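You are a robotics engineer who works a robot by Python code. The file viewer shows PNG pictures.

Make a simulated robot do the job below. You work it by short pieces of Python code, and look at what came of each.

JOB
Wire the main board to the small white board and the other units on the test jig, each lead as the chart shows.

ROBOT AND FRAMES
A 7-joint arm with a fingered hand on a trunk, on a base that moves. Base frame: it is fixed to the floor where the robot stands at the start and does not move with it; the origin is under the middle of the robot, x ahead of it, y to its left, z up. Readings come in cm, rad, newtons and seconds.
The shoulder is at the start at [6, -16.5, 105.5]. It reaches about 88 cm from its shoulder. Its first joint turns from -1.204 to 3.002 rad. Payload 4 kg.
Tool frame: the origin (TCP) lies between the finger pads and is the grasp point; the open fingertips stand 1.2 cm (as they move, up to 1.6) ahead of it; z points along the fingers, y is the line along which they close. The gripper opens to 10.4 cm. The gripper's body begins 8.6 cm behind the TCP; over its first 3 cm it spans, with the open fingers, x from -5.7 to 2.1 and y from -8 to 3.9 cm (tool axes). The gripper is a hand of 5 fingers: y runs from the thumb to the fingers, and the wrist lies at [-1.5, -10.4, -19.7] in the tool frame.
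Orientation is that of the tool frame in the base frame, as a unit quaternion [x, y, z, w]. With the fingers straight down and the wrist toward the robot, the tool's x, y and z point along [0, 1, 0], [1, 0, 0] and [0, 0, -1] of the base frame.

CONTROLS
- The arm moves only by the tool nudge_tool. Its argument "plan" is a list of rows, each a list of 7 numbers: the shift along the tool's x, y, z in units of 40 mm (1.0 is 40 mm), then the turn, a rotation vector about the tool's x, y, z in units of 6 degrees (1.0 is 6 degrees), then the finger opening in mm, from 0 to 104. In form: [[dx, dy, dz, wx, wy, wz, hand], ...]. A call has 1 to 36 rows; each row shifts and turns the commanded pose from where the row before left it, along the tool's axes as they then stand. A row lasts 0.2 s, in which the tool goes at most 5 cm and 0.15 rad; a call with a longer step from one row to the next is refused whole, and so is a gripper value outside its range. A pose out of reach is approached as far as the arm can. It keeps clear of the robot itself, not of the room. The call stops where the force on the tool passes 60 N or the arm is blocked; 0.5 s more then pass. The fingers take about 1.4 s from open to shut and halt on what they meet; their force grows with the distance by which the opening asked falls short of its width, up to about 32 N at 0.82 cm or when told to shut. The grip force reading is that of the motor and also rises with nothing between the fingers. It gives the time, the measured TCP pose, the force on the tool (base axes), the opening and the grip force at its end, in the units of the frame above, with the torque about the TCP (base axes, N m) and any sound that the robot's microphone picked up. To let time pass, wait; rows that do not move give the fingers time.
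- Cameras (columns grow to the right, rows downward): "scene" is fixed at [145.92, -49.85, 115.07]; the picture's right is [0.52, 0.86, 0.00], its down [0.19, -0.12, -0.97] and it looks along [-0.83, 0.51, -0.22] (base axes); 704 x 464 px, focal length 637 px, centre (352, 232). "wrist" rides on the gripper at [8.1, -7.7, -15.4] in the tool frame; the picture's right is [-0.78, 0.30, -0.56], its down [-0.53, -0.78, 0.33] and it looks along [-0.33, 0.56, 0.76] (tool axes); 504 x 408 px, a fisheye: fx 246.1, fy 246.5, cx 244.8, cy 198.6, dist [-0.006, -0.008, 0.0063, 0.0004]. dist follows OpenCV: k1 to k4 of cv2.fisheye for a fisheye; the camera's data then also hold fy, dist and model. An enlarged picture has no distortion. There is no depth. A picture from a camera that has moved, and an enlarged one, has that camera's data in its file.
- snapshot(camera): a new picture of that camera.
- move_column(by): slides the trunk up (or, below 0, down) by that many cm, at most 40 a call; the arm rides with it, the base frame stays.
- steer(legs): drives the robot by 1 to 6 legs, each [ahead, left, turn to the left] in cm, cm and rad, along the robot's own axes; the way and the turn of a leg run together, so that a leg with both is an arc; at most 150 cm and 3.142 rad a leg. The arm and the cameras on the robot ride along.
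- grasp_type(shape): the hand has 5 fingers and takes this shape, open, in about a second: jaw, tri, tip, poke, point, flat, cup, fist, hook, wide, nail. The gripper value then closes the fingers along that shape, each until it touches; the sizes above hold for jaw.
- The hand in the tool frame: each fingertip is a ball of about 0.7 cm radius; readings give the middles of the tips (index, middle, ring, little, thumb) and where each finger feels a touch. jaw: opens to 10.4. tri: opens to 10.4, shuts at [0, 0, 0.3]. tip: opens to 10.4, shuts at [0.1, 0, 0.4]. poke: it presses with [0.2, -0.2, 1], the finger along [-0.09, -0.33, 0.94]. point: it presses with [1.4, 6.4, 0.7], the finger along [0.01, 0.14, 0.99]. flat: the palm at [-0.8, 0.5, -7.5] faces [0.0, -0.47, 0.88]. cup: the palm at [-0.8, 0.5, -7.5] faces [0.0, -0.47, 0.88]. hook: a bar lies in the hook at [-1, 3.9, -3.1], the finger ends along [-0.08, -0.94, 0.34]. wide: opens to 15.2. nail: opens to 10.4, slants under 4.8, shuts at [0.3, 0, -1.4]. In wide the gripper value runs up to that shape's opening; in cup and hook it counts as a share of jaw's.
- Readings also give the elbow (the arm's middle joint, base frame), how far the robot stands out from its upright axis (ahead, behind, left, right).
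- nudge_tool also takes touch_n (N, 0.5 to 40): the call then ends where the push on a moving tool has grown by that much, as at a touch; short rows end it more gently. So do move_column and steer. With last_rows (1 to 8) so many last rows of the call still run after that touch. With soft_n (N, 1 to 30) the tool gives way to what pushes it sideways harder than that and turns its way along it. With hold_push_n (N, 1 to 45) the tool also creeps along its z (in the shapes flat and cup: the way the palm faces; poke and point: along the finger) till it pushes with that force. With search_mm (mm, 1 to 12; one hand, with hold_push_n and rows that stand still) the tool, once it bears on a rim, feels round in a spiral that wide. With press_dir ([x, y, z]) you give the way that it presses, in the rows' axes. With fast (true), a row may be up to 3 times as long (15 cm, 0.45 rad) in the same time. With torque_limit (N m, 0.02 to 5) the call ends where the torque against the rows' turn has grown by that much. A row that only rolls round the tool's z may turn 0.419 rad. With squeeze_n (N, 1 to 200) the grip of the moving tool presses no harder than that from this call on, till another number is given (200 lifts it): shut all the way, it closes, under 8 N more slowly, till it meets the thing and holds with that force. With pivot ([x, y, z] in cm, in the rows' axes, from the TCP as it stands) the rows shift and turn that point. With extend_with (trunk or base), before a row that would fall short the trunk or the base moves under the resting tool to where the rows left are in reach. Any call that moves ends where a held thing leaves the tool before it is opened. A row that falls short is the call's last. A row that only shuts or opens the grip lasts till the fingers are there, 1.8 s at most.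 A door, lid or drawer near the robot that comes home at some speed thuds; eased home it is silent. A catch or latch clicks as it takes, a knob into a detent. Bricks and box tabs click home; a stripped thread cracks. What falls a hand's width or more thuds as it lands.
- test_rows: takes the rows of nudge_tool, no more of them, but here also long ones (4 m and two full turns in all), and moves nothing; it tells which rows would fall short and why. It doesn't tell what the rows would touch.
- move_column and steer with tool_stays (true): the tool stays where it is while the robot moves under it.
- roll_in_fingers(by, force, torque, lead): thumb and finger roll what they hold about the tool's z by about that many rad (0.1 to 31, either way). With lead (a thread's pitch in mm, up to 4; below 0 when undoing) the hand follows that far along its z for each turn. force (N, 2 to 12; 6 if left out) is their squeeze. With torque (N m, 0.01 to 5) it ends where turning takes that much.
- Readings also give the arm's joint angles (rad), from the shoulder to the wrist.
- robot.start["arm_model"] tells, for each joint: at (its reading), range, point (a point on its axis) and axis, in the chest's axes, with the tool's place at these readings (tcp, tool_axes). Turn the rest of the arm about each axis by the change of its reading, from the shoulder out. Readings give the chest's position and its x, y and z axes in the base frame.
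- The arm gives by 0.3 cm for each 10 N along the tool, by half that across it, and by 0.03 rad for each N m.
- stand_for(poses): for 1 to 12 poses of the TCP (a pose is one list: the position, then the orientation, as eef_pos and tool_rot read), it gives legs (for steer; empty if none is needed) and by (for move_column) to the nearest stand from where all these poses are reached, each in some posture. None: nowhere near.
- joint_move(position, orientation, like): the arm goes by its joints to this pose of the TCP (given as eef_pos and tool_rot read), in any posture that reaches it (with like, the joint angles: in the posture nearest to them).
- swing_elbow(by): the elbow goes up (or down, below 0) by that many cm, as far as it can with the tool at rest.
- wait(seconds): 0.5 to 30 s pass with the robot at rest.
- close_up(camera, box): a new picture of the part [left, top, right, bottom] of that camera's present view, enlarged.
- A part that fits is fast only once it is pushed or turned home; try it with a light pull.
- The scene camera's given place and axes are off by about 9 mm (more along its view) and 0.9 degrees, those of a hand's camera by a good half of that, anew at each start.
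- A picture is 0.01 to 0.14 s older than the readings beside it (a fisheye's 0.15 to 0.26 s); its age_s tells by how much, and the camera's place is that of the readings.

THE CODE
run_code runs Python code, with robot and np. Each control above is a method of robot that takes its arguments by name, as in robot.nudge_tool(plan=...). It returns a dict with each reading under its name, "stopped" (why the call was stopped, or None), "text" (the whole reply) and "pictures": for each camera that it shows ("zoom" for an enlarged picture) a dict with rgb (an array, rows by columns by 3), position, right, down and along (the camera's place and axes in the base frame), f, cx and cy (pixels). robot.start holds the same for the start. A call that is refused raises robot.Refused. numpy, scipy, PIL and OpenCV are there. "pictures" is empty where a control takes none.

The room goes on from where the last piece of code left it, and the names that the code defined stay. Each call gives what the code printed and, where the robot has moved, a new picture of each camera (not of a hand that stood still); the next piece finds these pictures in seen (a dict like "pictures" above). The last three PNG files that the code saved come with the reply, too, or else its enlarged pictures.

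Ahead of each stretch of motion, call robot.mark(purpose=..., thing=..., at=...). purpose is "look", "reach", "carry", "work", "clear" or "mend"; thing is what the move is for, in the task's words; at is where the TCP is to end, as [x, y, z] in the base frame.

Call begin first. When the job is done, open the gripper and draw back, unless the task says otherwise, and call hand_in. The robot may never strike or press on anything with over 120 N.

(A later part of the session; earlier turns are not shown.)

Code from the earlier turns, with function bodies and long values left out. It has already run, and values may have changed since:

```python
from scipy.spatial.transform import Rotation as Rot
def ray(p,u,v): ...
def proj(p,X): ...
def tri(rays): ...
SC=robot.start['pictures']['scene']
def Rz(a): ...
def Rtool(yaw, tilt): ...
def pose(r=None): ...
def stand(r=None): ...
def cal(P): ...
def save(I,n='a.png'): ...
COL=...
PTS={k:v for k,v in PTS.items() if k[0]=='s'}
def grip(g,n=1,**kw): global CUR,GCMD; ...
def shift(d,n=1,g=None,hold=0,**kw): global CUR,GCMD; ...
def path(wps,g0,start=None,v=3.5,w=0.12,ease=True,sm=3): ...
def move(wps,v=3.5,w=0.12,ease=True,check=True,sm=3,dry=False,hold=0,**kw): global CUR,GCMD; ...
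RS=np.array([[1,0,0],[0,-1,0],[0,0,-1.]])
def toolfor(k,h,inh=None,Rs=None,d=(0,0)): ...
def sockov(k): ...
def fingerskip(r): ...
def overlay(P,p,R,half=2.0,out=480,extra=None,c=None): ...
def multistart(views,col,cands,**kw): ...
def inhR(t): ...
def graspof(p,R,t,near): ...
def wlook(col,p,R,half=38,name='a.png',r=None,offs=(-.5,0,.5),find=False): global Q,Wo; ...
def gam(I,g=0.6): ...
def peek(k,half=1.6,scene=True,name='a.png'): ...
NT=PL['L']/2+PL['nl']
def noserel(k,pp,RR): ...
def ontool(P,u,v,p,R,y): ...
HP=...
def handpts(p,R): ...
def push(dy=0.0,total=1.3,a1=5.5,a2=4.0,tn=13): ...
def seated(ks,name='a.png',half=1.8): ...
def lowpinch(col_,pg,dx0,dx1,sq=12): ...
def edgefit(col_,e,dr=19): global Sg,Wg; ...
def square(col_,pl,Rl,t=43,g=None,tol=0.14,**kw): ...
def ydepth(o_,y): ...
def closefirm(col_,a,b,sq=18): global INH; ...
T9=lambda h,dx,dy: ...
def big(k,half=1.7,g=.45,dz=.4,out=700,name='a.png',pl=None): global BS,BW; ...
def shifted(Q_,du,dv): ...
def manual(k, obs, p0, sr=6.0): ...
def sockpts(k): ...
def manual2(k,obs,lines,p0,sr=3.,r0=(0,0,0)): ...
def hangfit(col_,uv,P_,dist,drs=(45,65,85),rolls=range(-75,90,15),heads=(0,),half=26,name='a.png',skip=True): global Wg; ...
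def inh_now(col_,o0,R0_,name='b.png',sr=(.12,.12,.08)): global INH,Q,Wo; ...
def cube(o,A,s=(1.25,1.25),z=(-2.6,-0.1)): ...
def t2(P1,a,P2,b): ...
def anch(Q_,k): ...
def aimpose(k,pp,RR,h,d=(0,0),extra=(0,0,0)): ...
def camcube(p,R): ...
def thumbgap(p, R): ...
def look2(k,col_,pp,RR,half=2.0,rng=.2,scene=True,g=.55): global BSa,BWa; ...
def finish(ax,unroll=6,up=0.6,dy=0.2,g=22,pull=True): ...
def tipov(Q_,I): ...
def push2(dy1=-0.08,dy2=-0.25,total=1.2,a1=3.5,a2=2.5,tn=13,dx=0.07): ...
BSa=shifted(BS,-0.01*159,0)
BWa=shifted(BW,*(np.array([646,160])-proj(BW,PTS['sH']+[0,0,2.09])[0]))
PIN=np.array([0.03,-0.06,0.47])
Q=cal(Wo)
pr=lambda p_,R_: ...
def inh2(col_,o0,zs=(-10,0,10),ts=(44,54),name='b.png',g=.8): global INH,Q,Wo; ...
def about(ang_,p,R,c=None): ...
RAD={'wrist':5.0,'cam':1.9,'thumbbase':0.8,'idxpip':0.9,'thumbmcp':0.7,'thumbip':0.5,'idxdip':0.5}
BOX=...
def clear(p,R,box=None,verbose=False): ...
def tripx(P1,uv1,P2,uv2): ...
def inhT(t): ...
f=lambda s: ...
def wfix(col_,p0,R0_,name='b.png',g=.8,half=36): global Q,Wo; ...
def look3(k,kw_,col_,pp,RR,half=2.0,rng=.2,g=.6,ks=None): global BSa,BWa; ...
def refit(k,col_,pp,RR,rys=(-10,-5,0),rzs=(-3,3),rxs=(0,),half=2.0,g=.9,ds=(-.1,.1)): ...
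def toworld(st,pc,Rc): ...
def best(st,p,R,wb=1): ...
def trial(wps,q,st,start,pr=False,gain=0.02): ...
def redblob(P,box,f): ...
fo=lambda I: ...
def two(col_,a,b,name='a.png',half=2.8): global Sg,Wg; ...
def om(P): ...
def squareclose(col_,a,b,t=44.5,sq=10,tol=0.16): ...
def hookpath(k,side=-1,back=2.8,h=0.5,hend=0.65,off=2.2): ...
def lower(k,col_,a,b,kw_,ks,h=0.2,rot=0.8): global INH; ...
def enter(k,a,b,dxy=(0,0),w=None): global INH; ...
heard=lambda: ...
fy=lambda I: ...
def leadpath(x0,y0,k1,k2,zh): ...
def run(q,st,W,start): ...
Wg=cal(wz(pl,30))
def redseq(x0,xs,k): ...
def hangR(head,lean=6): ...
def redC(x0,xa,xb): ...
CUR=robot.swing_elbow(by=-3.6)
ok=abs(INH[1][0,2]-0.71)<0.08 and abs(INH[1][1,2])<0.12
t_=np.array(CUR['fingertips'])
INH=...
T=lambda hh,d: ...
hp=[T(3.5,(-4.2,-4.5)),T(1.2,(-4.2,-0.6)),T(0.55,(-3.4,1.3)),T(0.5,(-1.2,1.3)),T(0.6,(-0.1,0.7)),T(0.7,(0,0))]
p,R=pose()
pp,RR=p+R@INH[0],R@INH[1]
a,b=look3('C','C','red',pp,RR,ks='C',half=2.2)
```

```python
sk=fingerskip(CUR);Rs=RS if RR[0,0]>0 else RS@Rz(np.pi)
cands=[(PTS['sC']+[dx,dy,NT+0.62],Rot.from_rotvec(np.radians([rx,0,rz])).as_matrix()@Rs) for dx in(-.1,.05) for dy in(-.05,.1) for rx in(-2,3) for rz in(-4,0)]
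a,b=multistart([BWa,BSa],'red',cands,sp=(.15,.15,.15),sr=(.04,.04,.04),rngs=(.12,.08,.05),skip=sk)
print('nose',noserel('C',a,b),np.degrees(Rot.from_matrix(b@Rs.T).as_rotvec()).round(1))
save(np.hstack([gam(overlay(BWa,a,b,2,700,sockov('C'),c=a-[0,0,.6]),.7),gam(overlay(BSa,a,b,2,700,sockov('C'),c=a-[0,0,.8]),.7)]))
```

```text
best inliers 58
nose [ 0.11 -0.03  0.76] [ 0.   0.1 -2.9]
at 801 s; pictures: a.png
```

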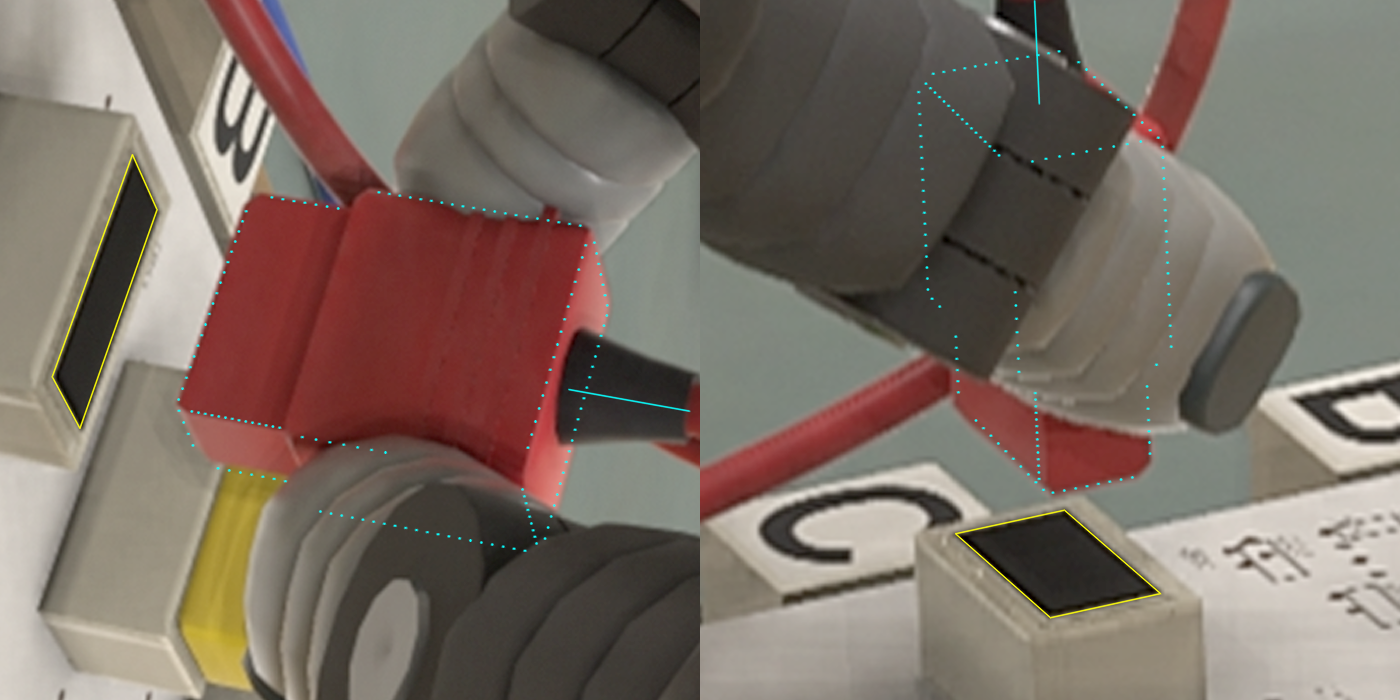

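```python
def sampc(V,X):
    u,v=proj(V,X)[0].astype(int);return np.median(V['rgb'][v-4:v+5,u-4:u+5].reshape(-1,3),0)
c1=sampc(BWa,a+b[:,2]*0.2+[0,-0.47,0]);c2=sampc(BSa,a+b[:,2]*1.25+[0.3,-0.33,0]);print(COL['red'],c1,c2)
COL['red']=tuple(((c1+c2)/2*0.7+0.3*np.array(COL['red'])*(c1.sum()/sum(COL['red']))).round());print(COL['red'])
robot.mark(purpose='work',thing='red plug into socket C',at=[67.5,-19.4,82.2])
a,b=lower('C','red',a,b,'C','C',h=0.25,rot=0.8)
```

```text
(205, 35, 40) [85. 23. 21.] [108.  46.  41.]
(np.float64(96.0), np.float64(29.0), np.float64(27.0))
t 802.8 pos [67.47, -19.24, 83.01] rot [0.652, -0.649, -0.303, -0.249] F [0.6, 0.2, -0.1] T [0.0, -0.01, -0.01] gap 1.13 grip 10.3 stopped None
    ['mean force: [0.14, 0.18, 0.08]', 'touch: [[0.08, 0.64, 0.43], -, -, -, [-0.01, -0.99, 0.3]]', "joints allow a turn about the tool's z of: [1.571, -2.443]"]
expected [-0.04  0.21  0.33]
  wrist anchor [-0.03  0.13] [10 10  0 10 10 10 10]
  scene anchor [-0.  0.] [10 10  0 10 10  5  6]
best inliers 102
nose [-0.06  0.07  0.22] [-2.2  1.3  2.6]
at 803 s; pictures: scene, wrist, a.png
```

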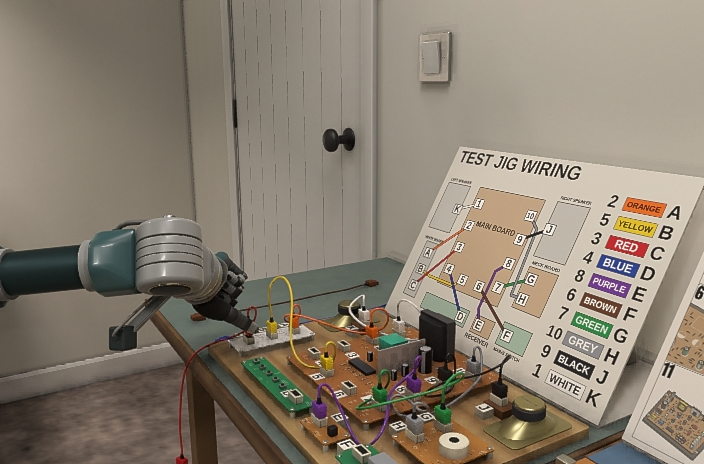

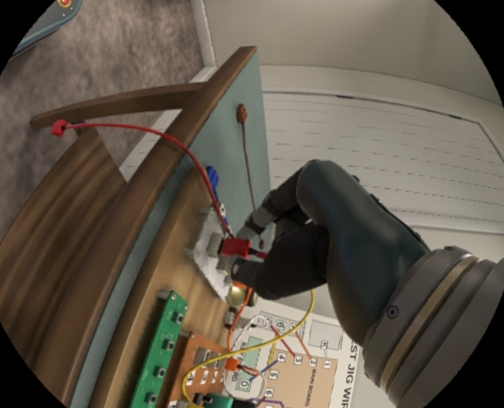

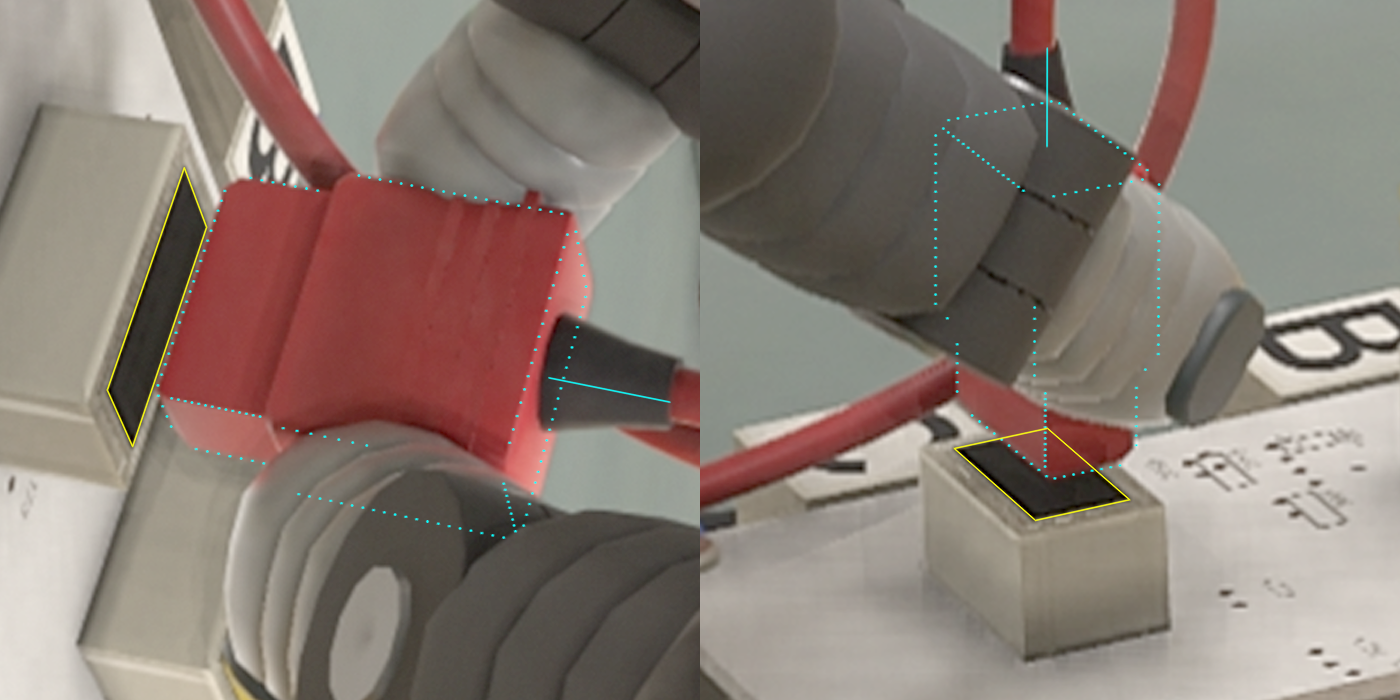

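```python
pp,RR=enter('C',a,b,dxy=(0.03,-0.07),w=np.array([1.0,0,-1.5]))
```

```text
t 804.6 pos [67.6, -19.38, 82.65] rot [-0.642, 0.653, 0.307, 0.258] F [-1.3, -0.5, 1.0] T [-0.01, 0.01, 0.0] gap 1.13 grip 10.2 stopped stopped in row 6: the force on the tool changed by as much as was asked; the commanded pose now lies on the row's line, as far along as the tool got
    ['touch: [[0.13, 0.71, 0.42], -, -, -, [-0.01, -0.88, 0.28]]', "joints allow a turn about the tool's z of: [1.571, -2.269]", "stopped in row 6: the force on the tool changed by as much as was asked; the commanded pose now lies on the row's line, as far along as the tool got"]
t 805.2 pos [67.61, -19.38, 82.65] rot [-0.642, 0.654, 0.306, 0.259] F [-1.4, -0.6, 1.5] T [-0.02, -0.01, -0.02] gap 1.13 grip 9.9 stopped None
    ['mean force: [-1.33, 0.03, 1.36]', 'touch: [[0.11, 0.72, 0.43], -, -, -, [-0.01, -0.92, 0.29]]']
[ 0.08 -0.04 -0.14] [0.07, 1.11, 0.42] [-0.02, -1.48, 0.32] [ 74.61 -38.68  85.43]
at 805 s; pictures: scene, wrist, a.png
```

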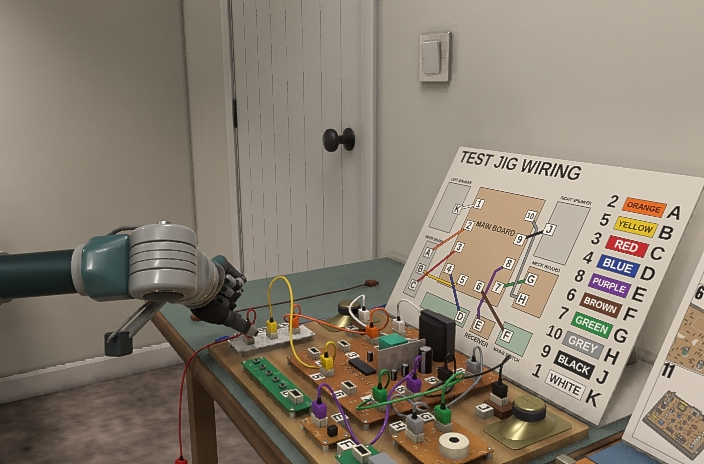

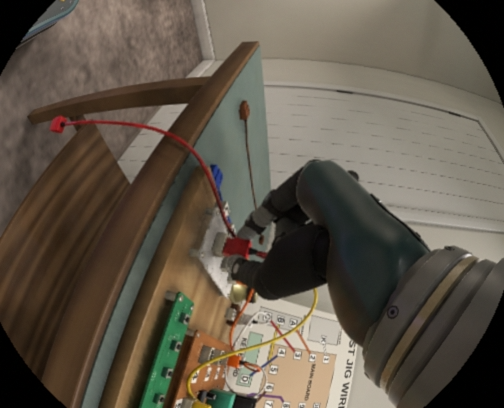

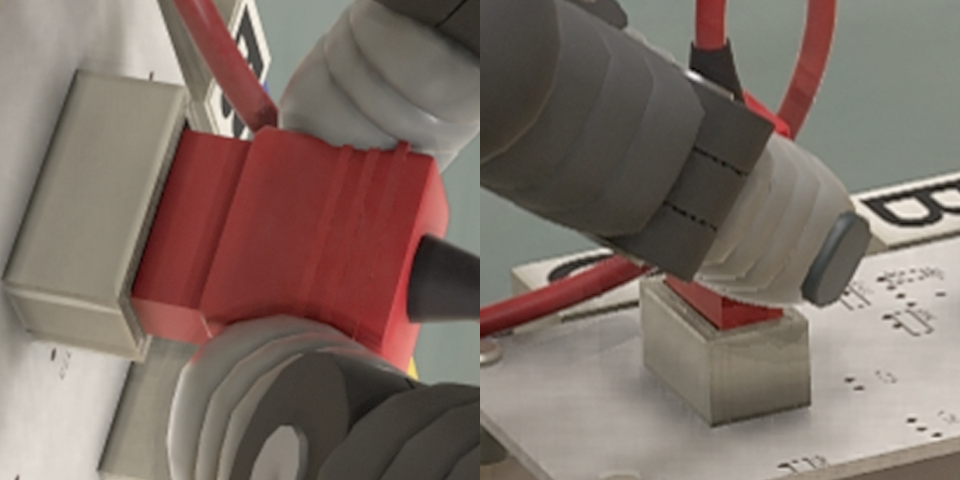

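```python
grip(0,squeeze_n=12)
ax=push2(dy1=-0.07,dy2=-0.2,total=1.2,a1=3.5,a2=2,dx=0.0)
print(heard())
peek('C',half=1.8)
```

```text
t 805.6 pos [67.63, -19.38, 82.67] rot [-0.642, 0.654, 0.306, 0.259] F [-2.1, -0.5, 2.2] T [-0.04, 0.05, -0.01] gap 1.05 grip 12.3 stopped None
    ['mean force: [-1.6, 0.21, 1.66]', 'touch: [[0.08, 0.72, 0.4], -, -, -, [0.07, -0.89, 0.25]]', "joints allow a turn about the tool's z of: [1.571, -2.269]"]
t 808.2 pos [67.55, -19.66, 81.96] rot [-0.614, 0.677, 0.329, 0.237] F [0.3, 2.1, 8.4] T [0.02, -0.02, -0.01] gap 1.11 grip 12.1 stopped None
    ['mean force: [0.23, 1.81, 7.88]', 'touch: [[0.09, 0.69, 0.38], -, -, -, [-0.15, -0.85, 0.32]]', "joints allow a turn about the tool's z of: [1.571, -2.443]", 'heard: snap']
tips [0.19 1.18 0.36] [-0.12 -1.41  0.21]
['heard: snap']
at 808 s; pictures: scene, wrist, a.png
```

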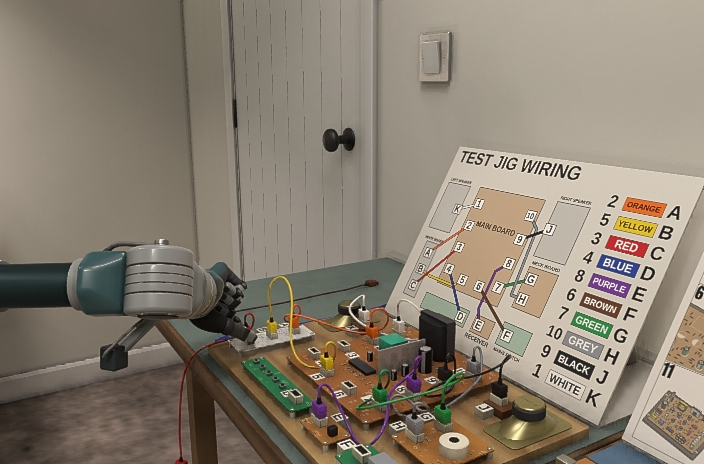

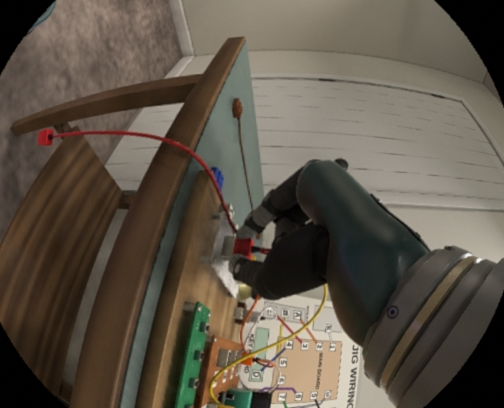

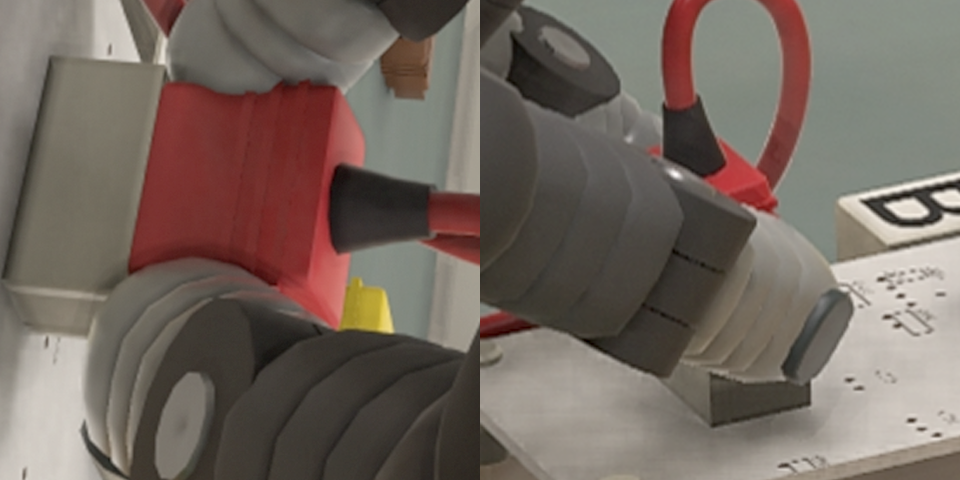

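```python
finish(ax,unroll=5,up=0.6,dy=0.2,g=20)
W_=robot.snapshot(camera='wrist')['pictures']['wrist']
fr=lambda I:(I[...,0]>90)&(I[...,1]<0.42*I[...,0])&(I[...,2]<0.5*I[...,0])
uw=redblob(W_,(20,90,90,170),fr);print(uw)
X,e_=tri([ray(cal(W_),*uw),ray(cal(SC),181,466)]);print(X,e_)
o,d=ray(cal(W_),*uw);dist=(X-o)@d
a,b=hangfit('red',uw,W_,dist,drs=(82,90),rolls=range(-90,90,15),half=22)
print(b.T.round(2),'x heading',np.degrees(np.arctan2(b[1,0],b[0,0])));W1=Wg
```

```text
t 809.8 pos [67.54, -19.44, 82.14] rot [-0.639, 0.656, 0.311, 0.255] F [0.5, 2.1, 2.5] T [0.02, 0.0, 0.02] gap 1.1 grip 12.2 stopped None
    ['mean force: [0.64, 1.77, 2.86]', 'touch: [[0.14, 0.76, 0.36], -, -, -, [0.23, -0.9, 0.29]]', "joints allow a turn about the tool's z of: [1.571, -2.269]"]
t 810.9 pos [67.51, -19.35, 82.15] rot [-0.64, 0.657, 0.309, 0.253] F [0.9, 1.9, -2.0] T [0.02, -0.03, 0.02] gap 1.03 grip 12.0 stopped None
    ['mean force: [1.45, 2.44, -0.99]', 'touch: [[0.01, 0.56, 0.4], -, -, -, [0.21, -0.99, 0.31]]', "joints allow a turn about the tool's z of: [1.571, -2.269]"]
pull [1.45, 2.44, -0.99]
t 812.2 pos [67.41, -19.49, 82.16] rot [-0.639, 0.657, 0.31, 0.253] F [0.3, -0.1, 0.2] T [-0.01, -0.04, 0.02] gap 1.93 grip 0.0 stopped None
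    ['mean force: [0.6, 0.77, -0.39]', "joints allow a turn about the tool's z of: [1.571, -2.269]"]
(np.float64(53.7037037037037), np.float64(127.98148148148148))
[ 62.97 -28.55  61.35] [np.float64(0.1941302889226333), np.float64(0.194130288922639)]
best inliers 103
best inliers 104
[ 62.97 -28.59  61.72] droop 87.2 head 41.0 roll -2.2 nose dir [-0.01 -0.05 -1.  ]
[[ 0.75  0.66 -0.04]
 [ 0.66 -0.75  0.03]
 [-0.01 -0.05 -1.  ]] x heading 40.9942811178962
at 812 s; pictures: scene, wrist, a.png
```

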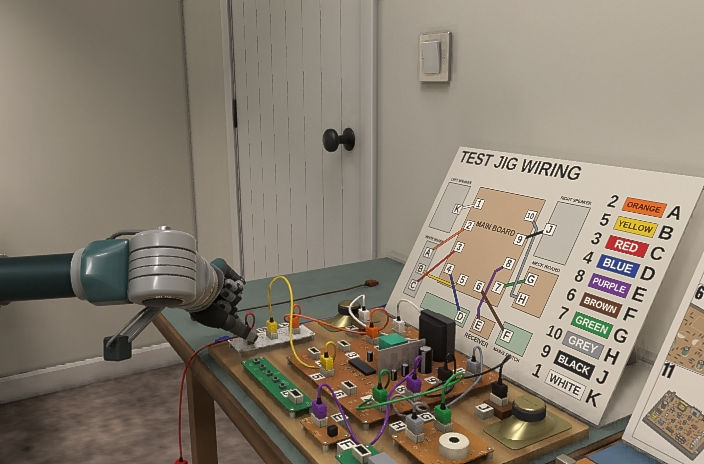

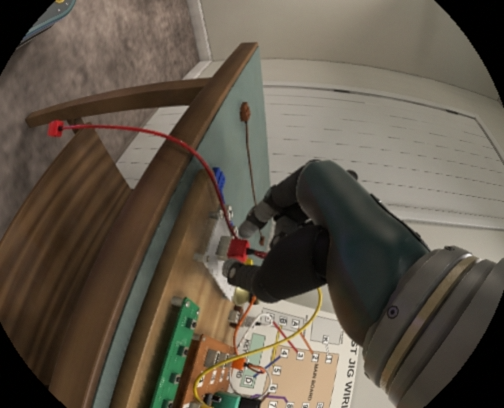

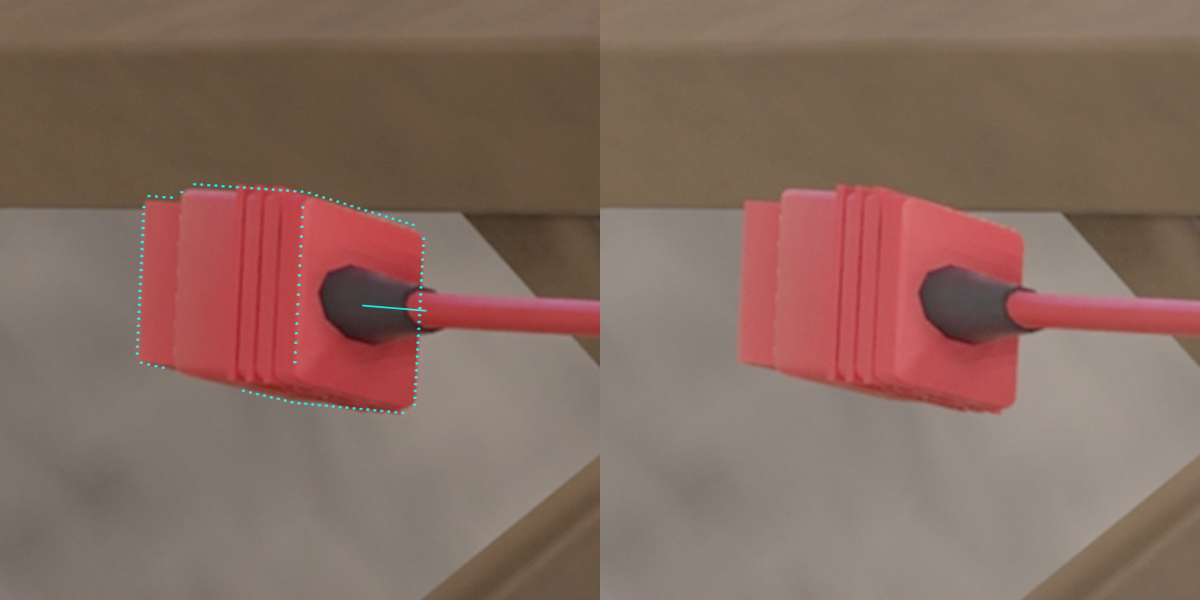

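```python
def plugbox(k):
    c=PTS['s'+k];return [((c[0]-.85,c[1]-.5,80),(c[0]+.85,c[1]+.5,82.45)),((c[0]-.3,c[1]-.3,82),(c[0]+.3,c[1]+.3,83.15))]
for i in range(1,4):
    HP['th%da'%i]=tuple(np.array(HP['thumbip'])+(np.array(HP['thumbmcp'])-HP['thumbip'])*i/4);RAD['th%da'%i]=0.5+0.05*i
    HP['th%db'%i]=tuple(np.array(HP['thumbmcp'])+(np.array(HP['thumbbase'])-HP['thumbmcp'])*i/4);RAD['th%db'%i]=0.75
BOX0=list(BOX);BOX=BOX0+sum([plugbox(k) for k in('5','2','B','C','A','7','8')],[])
def pushed(k,t,roll=5):
    p,R=toolfor(k,-0.75,inh=(PIN,inhR(t)));ax=R[:,2]*0.9-R[:,0]*.25;ax/=np.linalg.norm(ax);dR=Rot.from_rotvec(ax*np.radians(roll)).as_matrix();c=p+[0,.15,-.4]
    return c+dR@(p-c)+[0,-.15,0],dR@R
for k in '346':
  for t in (42,45,48,51,54):print(k,t,[(float(x),n) for x,n in clear(*pushed(k,t))[:2]],[(float(x),n) for x,n in clear(*pushed(k,t,0))[:1]])
pl=np.array([62.9,-28.5,61.4])
for t in (44,47,50):
    gp,gR,Rl=graspof(pl,b,t,Rtool(220,45));print(t,clear(gp,gR),best(stand(),gp,gR))
```

```text
3 42 [(0.59, 'th1b'), (0.7, 'thumbmcp')] [(0.92, 'th1b')]
3 45 [(0.36, 'th1b'), (0.52, 'thumbmcp')] [(0.67, 'th1b')]
3 48 [(0.15, 'th1b'), (0.3, 'th2b')] [(0.43, 'th1b')]
3 51 [(-0.02, 'th1b'), (0.07, 'th2b')] [(0.21, 'th1b')]
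3 54 [(-0.12, 'th1b'), (-0.08, 'th2b')] [(0.02, 'th1b')]
4 42 [(1.53, 'th1a'), (1.62, 'thumbip')] [(1.49, 'th1a')]
4 45 [(1.55, 'th1a'), (1.63, 'thumbip')] [(1.49, 'th1a')]
4 48 [(1.57, 'th1a'), (1.65, 'thumbip')] [(1.5, 'th1a')]
4 51 [(1.59, 'th1a'), (1.66, 'thumbip')] [(1.52, 'th1a')]
4 54 [(1.54, 'thumbmcp'), (1.57, 'th3a')] [(1.54, 'th1a')]
6 42 [(-0.93, 'th1b'), (-0.63, 'thumbmcp')] [(-0.6, 'th1b')]
6 45 [(-1.19, 'th1b'), (-0.86, 'th2b')] [(-0.85, 'th1b')]
6 48 [(-1.45, 'th1b'), (-1.17, 'th2b')] [(-1.1, 'th1b')]
6 51 [(-1.68, 'th1b'), (-1.43, 'th2b')] [(-1.37, 'th1b')]
6 54 [(-1.74, 'th1b'), (-1.33, 'th2b')] [(-1.63, 'th1b')]
44 [(np.float64(0.26), 'wrist'), (np.float64(1.14), 'neck'), (np.float64(6.36), 'litback')] (np.float64(0.6754786569651976), np.float64(90.0), array([ 0.16,  0.7 , -0.68,  0.71, -1.04,  1.28, -0.23]))
47 [(np.float64(0.9), 'wrist'), (np.float64(1.73), 'neck'), (np.float64(6.54), 'litback')] (np.float64(0.618250406118056), np.float64(80.0), array([ 0.13,  0.63, -0.48,  0.65, -1.18,  1.36, -0.28]))
50 [(np.float64(1.5), 'wrist'), (np.float64(2.33), 'neck'), (np.float64(6.74), 'litback')] (np.float64(0.5482320976773101), np.float64(70.0), array([ 0.12,  0.57, -0.29,  0.58, -1.32,  1.45, -0.35]))
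at 812 s; pictures: none, as the robot has not moved
```

```python
gp,gR,Rl=graspof(pl,Rz(np.radians(-3))@b,48,Rtool(220,45));print(gp,clear(gp,gR))
p,R=pose();pre=gp-gR[:,2]*3.0
wps=[(p-R[:,2]*2.5+[0,0,1.0],R,24),([68,-28,85.5],Rtool(187,50),28),([68,-35,78],Rtool(200,52),30),(gp+[4,-6,6],gR,30),(pre,gR,30)]
trial(wps+[(gp,gR,0)],CUR['joint angles'],stand(),pose())
print(min(clear(x[0],x[1])[0] for x in path(wps,20,v=1)[3:]))
robot.mark(purpose='reach',thing='red lead, second plug',at=[float(x) for x in gp])
if move(wps,v=2.6,sm=3,hold=3):
    print(CUR['joint angles'])
    a2,b2,o2,Ri2=wlook('red',pl,Rl,offs=(-.5,0,.5),name='b.png')
    W2=Q
    a,b=multistart([W1,W2],'red',[(a2+[dx,dy,dz],b2) for dx in(-.15,.15) for dy in(-.15,.15) for dz in (-.15,.15)],sp=(.4,.4,.4),sr=(.15,.15,.15),rngs=(.25,.12,.07),skip=fingerskip(CUR))
    print(a,b.T.round(2),'x heading',np.degrees(np.arctan2(b[1,0],b[0,0])))
    save(np.hstack([gam(overlay(V_,a,b,2.6,500),.7) for V_ in(W1,W2)]))
```

```text
[ 63.06 -28.78  61.75] [(np.float64(1.99), 'wrist'), (np.float64(2.44), 'neck'), (np.float64(6.54), 'litback')]
[ 0.05  0.46  0.07  0.68 -1.65  1.51 -0.25] margin 0.40 step 0.16 minq6 1.41
(np.float64(3.47), 'neck')
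t 816.4 pos [64.62, -30.59, 63.96] rot [0.825, -0.408, -0.357, -0.157] F [0.4, -0.5, -0.6] T [0.02, -0.02, 0.03] gap 2.75 grip 0.1 stopped None
    ['mean force: [-0.11, 0.08, -0.06]', "joints allow a turn about the tool's z of: [2.967, -2.094]"]
[-0.058, 0.44, 0.272, 0.873, -1.775, 1.618, -0.176]
best inliers 99
[ 62.85 -28.23  61.34] droop 87.0 head 43.7 roll -2.4 in tool [-0.21  0.1   3.82] axes x [-0.06 -1.    0.08] z [0.74 0.01 0.67]
best inliers 140
[ 62.81 -28.48  61.4 ] [[ 0.76  0.65 -0.02]
 [ 0.65 -0.76  0.04]
 [ 0.01 -0.04 -1.  ]] x heading 40.42682347408515
at 816 s; pictures: scene, wrist, b.png, a.png
```

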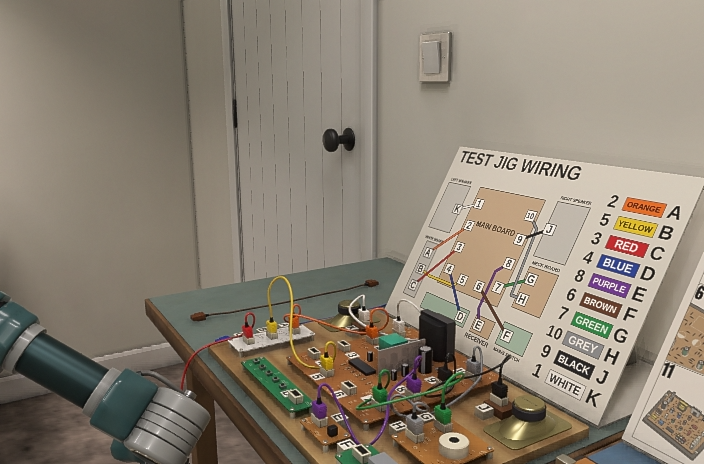

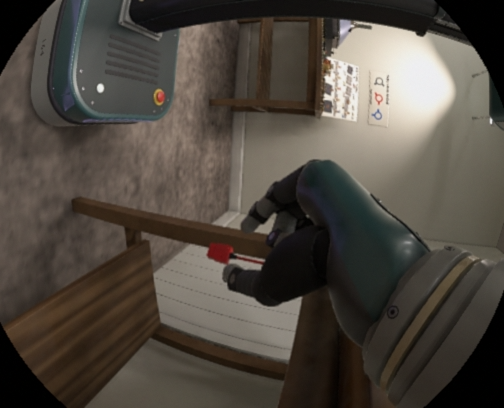

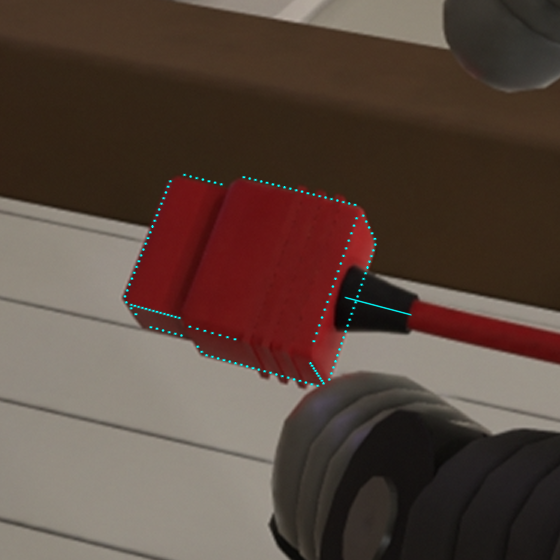

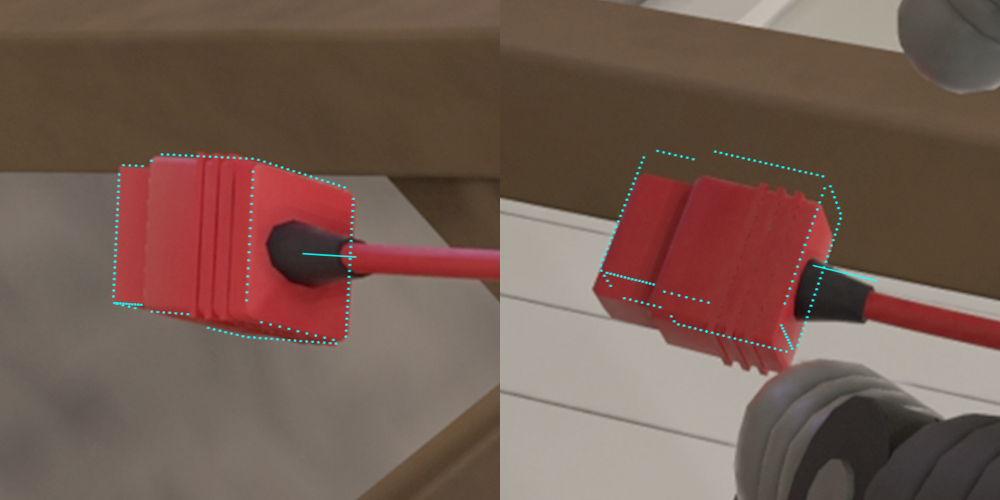

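```python
pl=a2.copy();Rl=Rot.from_matrix(np.array([b,b2])).mean().as_matrix();gp,gR,Rl=graspof(pl,Rz(np.radians(-1.5))@Rl,48.5,pose()[1]);print(gp,clear(gp,gR))
move([(gp-gR[:,2]*1.2,gR,28),(gp,gR,26)],v=0.6,w=0.05,ease=False,hold=5,check=False,touch_n=3)
a2,b2,o2,Ri2=wlook('red',pl,Rl,offs=(-.4,0,.4),name='a.png');print('err',Ri2.T@(o2-PIN))
a,b,o_,Ri_=wfix('red',pl,b2);print('err',Ri_.T@(o_-PIN))
print(CUR['fingertips'][0],CUR['fingertips'][4])
```

```text
[ 63.02 -28.51  61.69] [(np.float64(1.08), 'wrist'), (np.float64(1.87), 'neck'), (np.float64(6.51), 'litback')]
t 818.9 pos [63.15, -28.4, 61.6] rot [0.83, -0.392, -0.367, -0.152] F [-0.4, 0.7, 0.3] T [0.01, -0.02, 0.03] gap 2.56 grip 0.0 stopped None
    ['mean force: [-0.08, -0.03, -0.17]', "joints allow a turn about the tool's z of: [0.349, -2.094]"]
best inliers 94
[ 62.45 -28.12  61.11] droop 82.9 head 43.1 roll -0.3 in tool [-0.15  0.39  0.7 ] axes x [-0.06 -1.    0.02] z [ 0.81 -0.04  0.59]
err [-0.43 -0.31 -0.03]
best inliers 92
[ 62.85 -28.29  61.25] in tool [0.01 0.2  0.32] axes [[-0.02, -1.0, -0.03], [0.62, 0.01, -0.78], [0.78, -0.03, 0.62]]
err [-0.25  0.11 -0.11]
[0.01, 2.07, 0.43] [-0.07, -2.1, 0.31]
at 819 s; pictures: scene, wrist, a.png, b.png
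```

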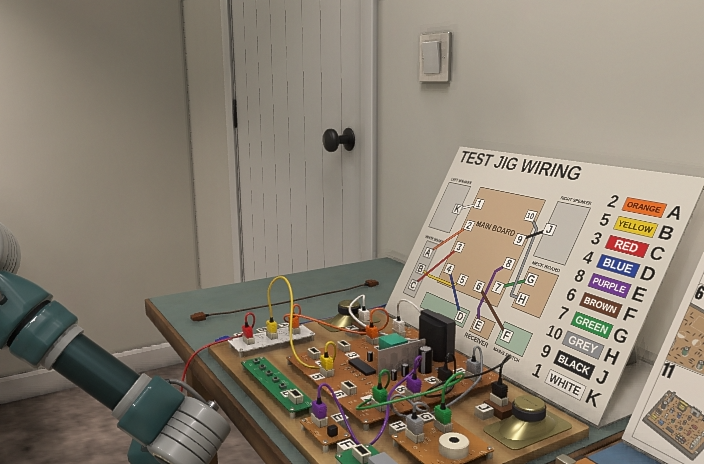

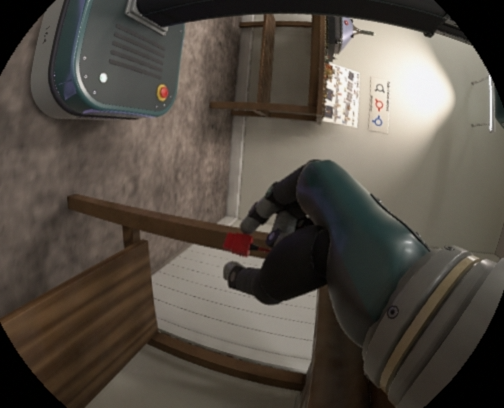

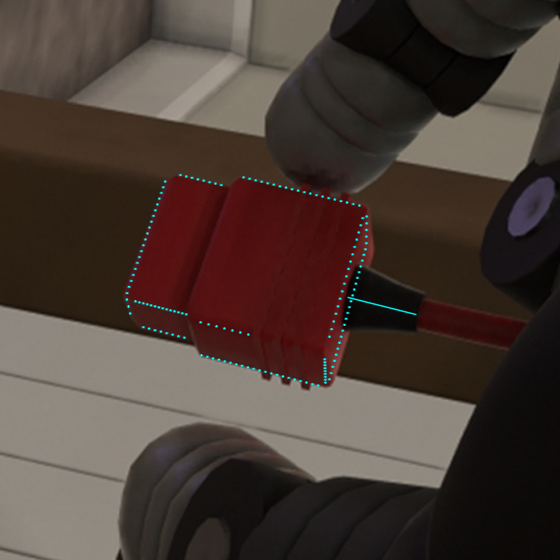

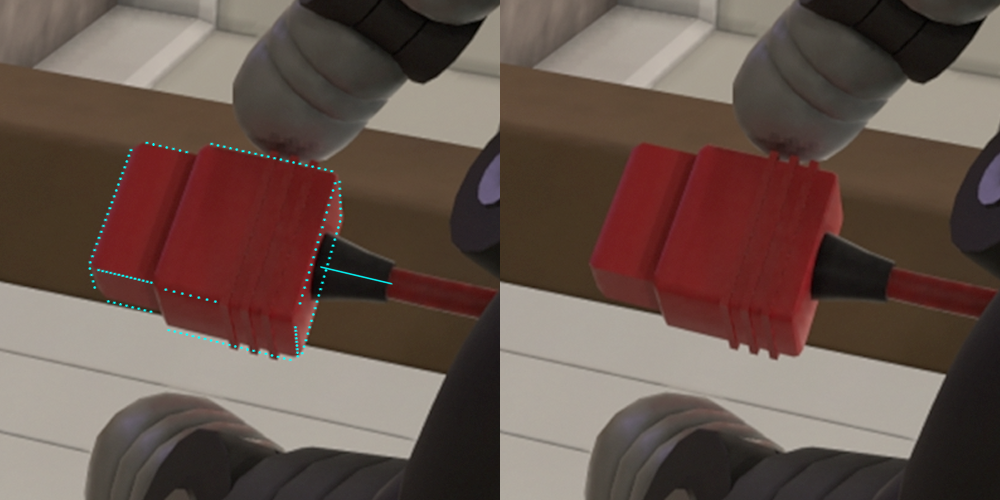

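```python
p,R=pose();d=R@np.array([-0.15,0.38,0.13]);R2=R@Rot.from_rotvec([0,np.radians(2.0),0]).as_matrix()
print(np.degrees(np.arcsin((R2.T@b2[:,2])[0])),np.degrees(np.arcsin((R.T@b2[:,2])[0])))
if (R2.T@b2[:,2])[0]>(R.T@b2[:,2])[0]:R2=R@Rot.from_rotvec([0,-np.radians(2.0),0]).as_matrix()
p2=p+d+R@PIN-R2@PIN;print(clear(p2,R2))
move([(p2,R2,26)],v=0.25,w=0.03,ease=False,hold=5,check=False,touch_n=3)
a2,b2,o2,Ri2=wlook('red',(a+a2)/2,b2,offs=(-.4,0,.4),name='a.png');print('err',Ri2.T@(o2-PIN))
```

```text
51.831110529659234 53.827414027377074
[(np.float64(0.73), 'wrist'), (np.float64(1.56), 'neck'), (np.float64(6.41), 'litback')]
t 820.5 pos [62.74, -28.37, 61.84] rot [0.836, -0.394, -0.353, -0.144] F [0.3, -0.4, -0.5] T [-0.04, 0.01, -0.03] gap 2.56 grip 0.0 stopped None
    ['mean force: [-0.12, -0.06, 0.25]', "joints allow a turn about the tool's z of: [0.524, -1.92]"]
best inliers 101
[ 62.14 -28.    61.2 ] droop 84.0 head 41.4 roll -0.7 in tool [-0.09  0.07  0.78] axes x [-0.03 -1.   -0.  ] z [ 0.78 -0.03  0.63]
err [-0.13 -0.32  0.1 ]
at 821 s; pictures: scene, wrist, a.png
```

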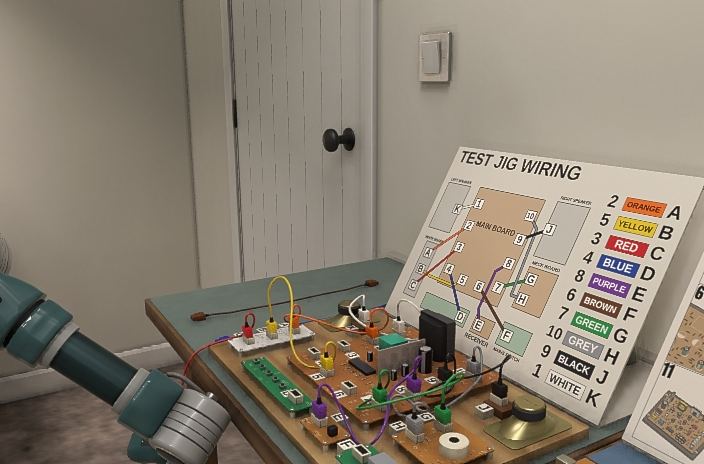

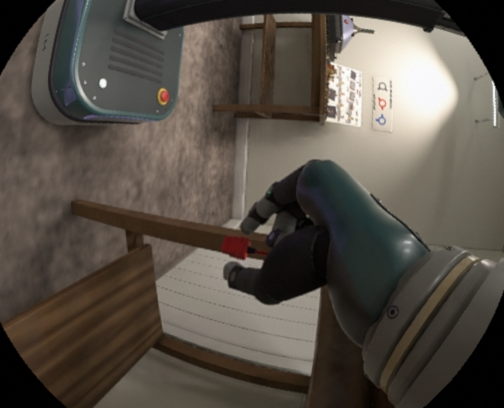

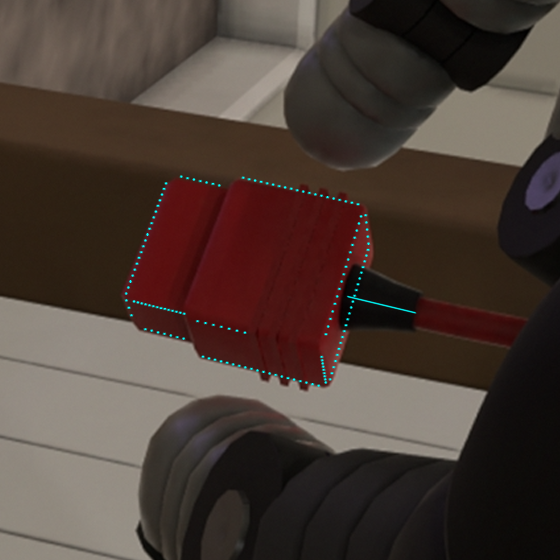

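```python
p,R=pose();d=R@np.array([-0.15,0.45,0.2]);print(clear(p+d,R))
shift(d,n=2,hold=5,touch_n=3)
a2,b2,o2,Ri2=wlook('red',a2,b2,offs=(-.4,0,.4),name='a.png');print('err',Ri2.T@(o2-PIN))
```

```text
[(np.float64(0.68), 'wrist'), (np.float64(1.45), 'neck'), (np.float64(6.26), 'litback')]
t 822.1 pos [62.22, -28.66, 61.74] rot [0.836, -0.394, -0.353, -0.144] F [-0.1, 0.3, 0.0] T [0.04, 0.0, 0.01] gap 2.56 grip 0.1 stopped None
    ['mean force: [0.12, -0.25, 0.0]', "joints allow a turn about the tool's z of: [0.524, -1.92]"]
best inliers 94
[ 62.27 -28.06  61.33] droop 85.1 head 40.5 roll -1.4 in tool [ 0.01 -0.38  0.47] axes x [-0.01 -1.   -0.01] z [ 0.76 -0.01  0.65]
err [ 0.32 -0.01 -0.01]
at 822 s; pictures: scene, wrist, a.png
```

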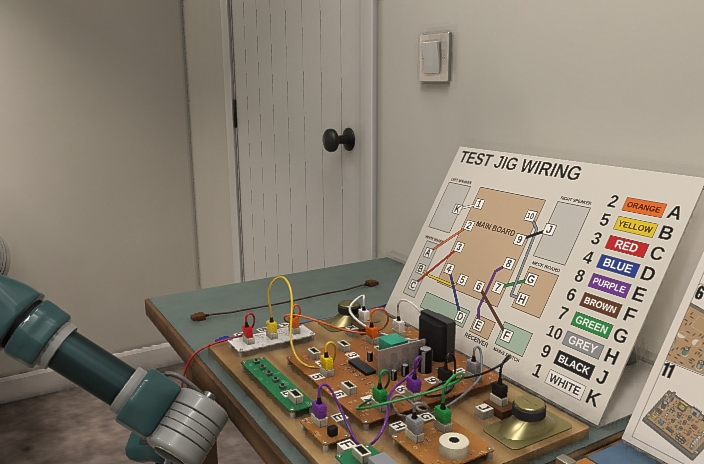

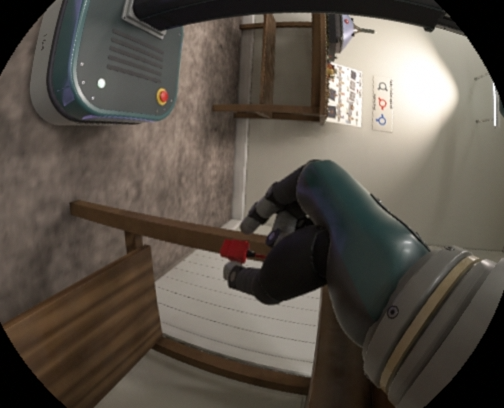

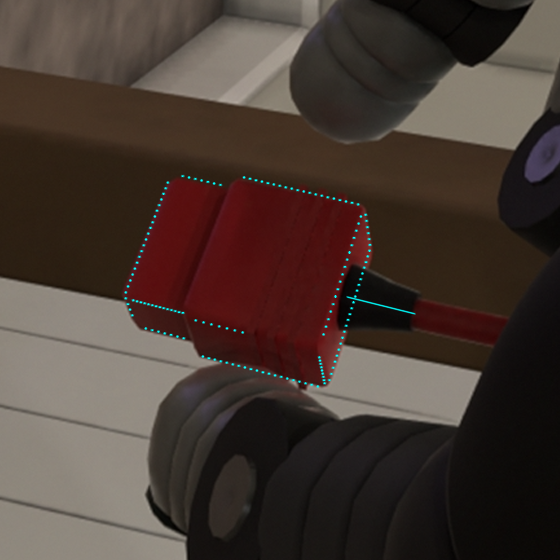

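```python
a,b=closefirm('red',a2+pose()[1]@np.array([0,0.25,0]),b2,sq=10)
a,b=inh2('red',np.array([INH[0][0],-0.1,INH[0][2]]),zs=(-4,0,4),ts=(47,52),g=.5)
t_=np.array(CUR['fingertips']);print('pinch in plug frame',INH[1].T@(t_[0]-INH[0]),INH[1].T@(t_[4]-INH[0]))
```

```text
t 823.4 pos [62.22, -28.66, 61.74] rot [0.836, -0.394, -0.353, -0.144] F [0.0, -0.8, -0.3] T [-0.01, 0.06, -0.02] gap 0.87 grip 6.9 stopped None
    ['mean force: [-0.17, -0.16, -0.08]', 'touch: [[0.12, 0.68, 0.41], -, -, -, [0.06, -0.84, 0.35]]', "joints allow a turn about the tool's z of: [0.524, -1.92]"]
t 824.2 pos [62.22, -28.66, 61.74] rot [0.836, -0.394, -0.353, -0.144] F [-0.3, -0.1, 0.9] T [0.03, 0.04, -0.03] gap 0.93 grip 10.0 stopped None
    ['mean force: [-0.09, -0.11, 0.06]', 'touch: [[0.11, 0.59, 0.35], -, -, -, [-0.02, -0.93, 0.3]]', "joints allow a turn about the tool's z of: [0.524, -1.92]"]
tips [0.09 1.06 0.33] [-0.09 -1.4   0.26]
best inliers 67
[ 61.89 -28.02  61.22] droop 82.5 head 40.0 roll 0.7 in tool [-0.1  -0.12  0.75] axes x [-0.03 -1.   -0.04] z [ 0.79 -0.05  0.61]
best inliers 63
in hand [-0.1  -0.11  0.77] axis [ 0.79 -0.04  0.61] x [-0.05 -1.   -0.01] tips [0.09 1.06 0.33] [-0.09 -1.4   0.26]
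pinch in plug frame [-1.17  0.44 -0.17] [ 1.29  0.44 -0.25]
at 824 s; pictures: scene, wrist, a.png, b.png
```

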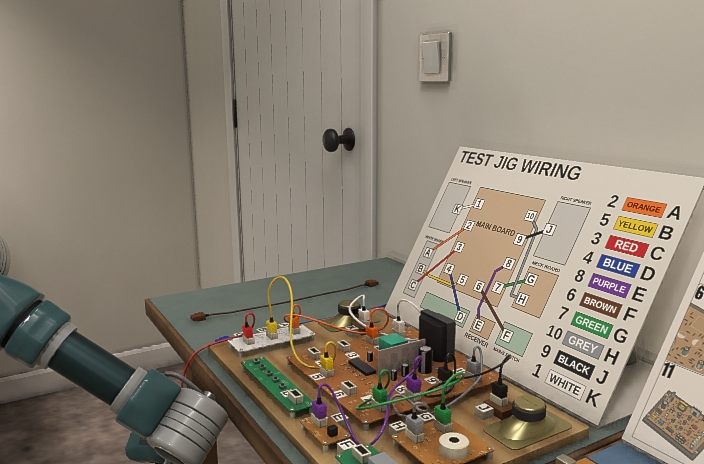

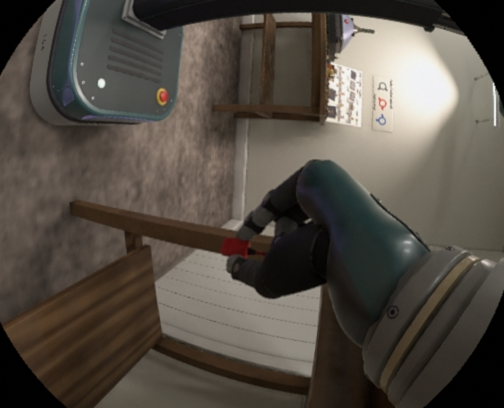

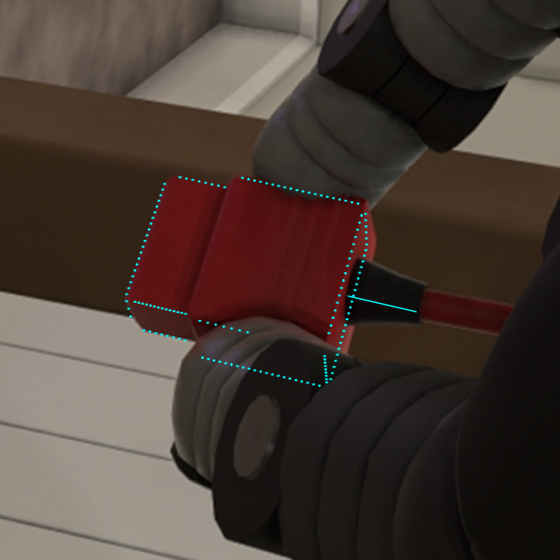

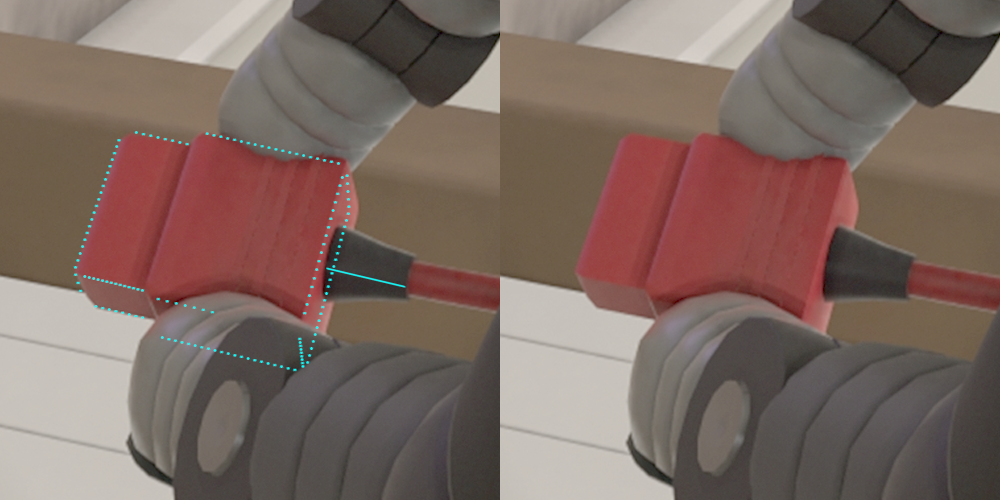

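```python
robot.mark(purpose='mend',thing='red lead, second plug (deeper grip)',at=[float(x) for x in pose()[0]])
pl=np.array([62.27,-28.06,61.33]);Rl=b2.copy()
Ri=inhR(49)@Rot.from_rotvec([0,np.radians(5.5),0]).as_matrix()
if Ri[1,2]<0:Ri=inhR(49)@Rot.from_rotvec([0,-np.radians(5.5),0]).as_matrix()
R2=Rl@Ri.T;p2=pl-R2@np.array([0.1,-0.12,0.40]);print(Ri.T,p2,pose()[0],np.degrees(Rot.from_matrix(R2@pose()[1].T).as_rotvec()),clear(p2,R2))
grip(22)
move([(p2,R2,22)],v=0.25,w=0.04,ease=False,hold=6,check=False,touch_n=3)
a2,b2,o2,Ri2=wlook('red',pl,Rl,offs=(-.4,0,.4),name='a.png');print('err',Ri2.T@(o2-PIN),CUR['fingertips'][0],CUR['fingertips'][4])
```

```text
[[ 0.07 -1.    0.06]
 [ 0.66  0.   -0.75]
 [ 0.75  0.1   0.65]] [ 62.3  -28.31  61.68] [ 62.22 -28.66  61.74] [ 3.64 -5.04  0.49] [(np.float64(1.35), 'wrist'), (np.float64(1.54), 'neck'), (np.float64(6.81), 'litback')]
t 825.7 pos [62.22, -28.66, 61.74] rot [0.836, -0.394, -0.353, -0.144] F [-1.3, -0.1, -0.4] T [0.01, -0.02, 0.01] gap 1.98 grip 0.1 stopped None
    ['mean force: [0.01, -0.29, -0.03]', "joints allow a turn about the tool's z of: [0.524, -1.92]"]
t 827.7 pos [62.25, -28.26, 61.69] rot [0.847, -0.374, -0.328, -0.187] F [-0.7, -0.7, -0.3] T [0.05, -0.01, 0.02] gap 1.98 grip 0.1 stopped None
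    ['mean force: [0.09, -0.1, 0.07]', "joints allow a turn about the tool's z of: [3.142, -1.745]"]
best inliers 102
[ 62.14 -27.88  61.31] droop 87.6 head 36.3 roll -0.5 in tool [-0.07  0.09  0.49] axes x [ 0.11 -0.99  0.  ] z [0.72 0.08 0.68]
err [-0.16 -0.07 -0.05] [0.01, 1.87, 0.42] [-0.01, -1.93, 0.23]
at 828 s; pictures: scene, wrist, a.png
```

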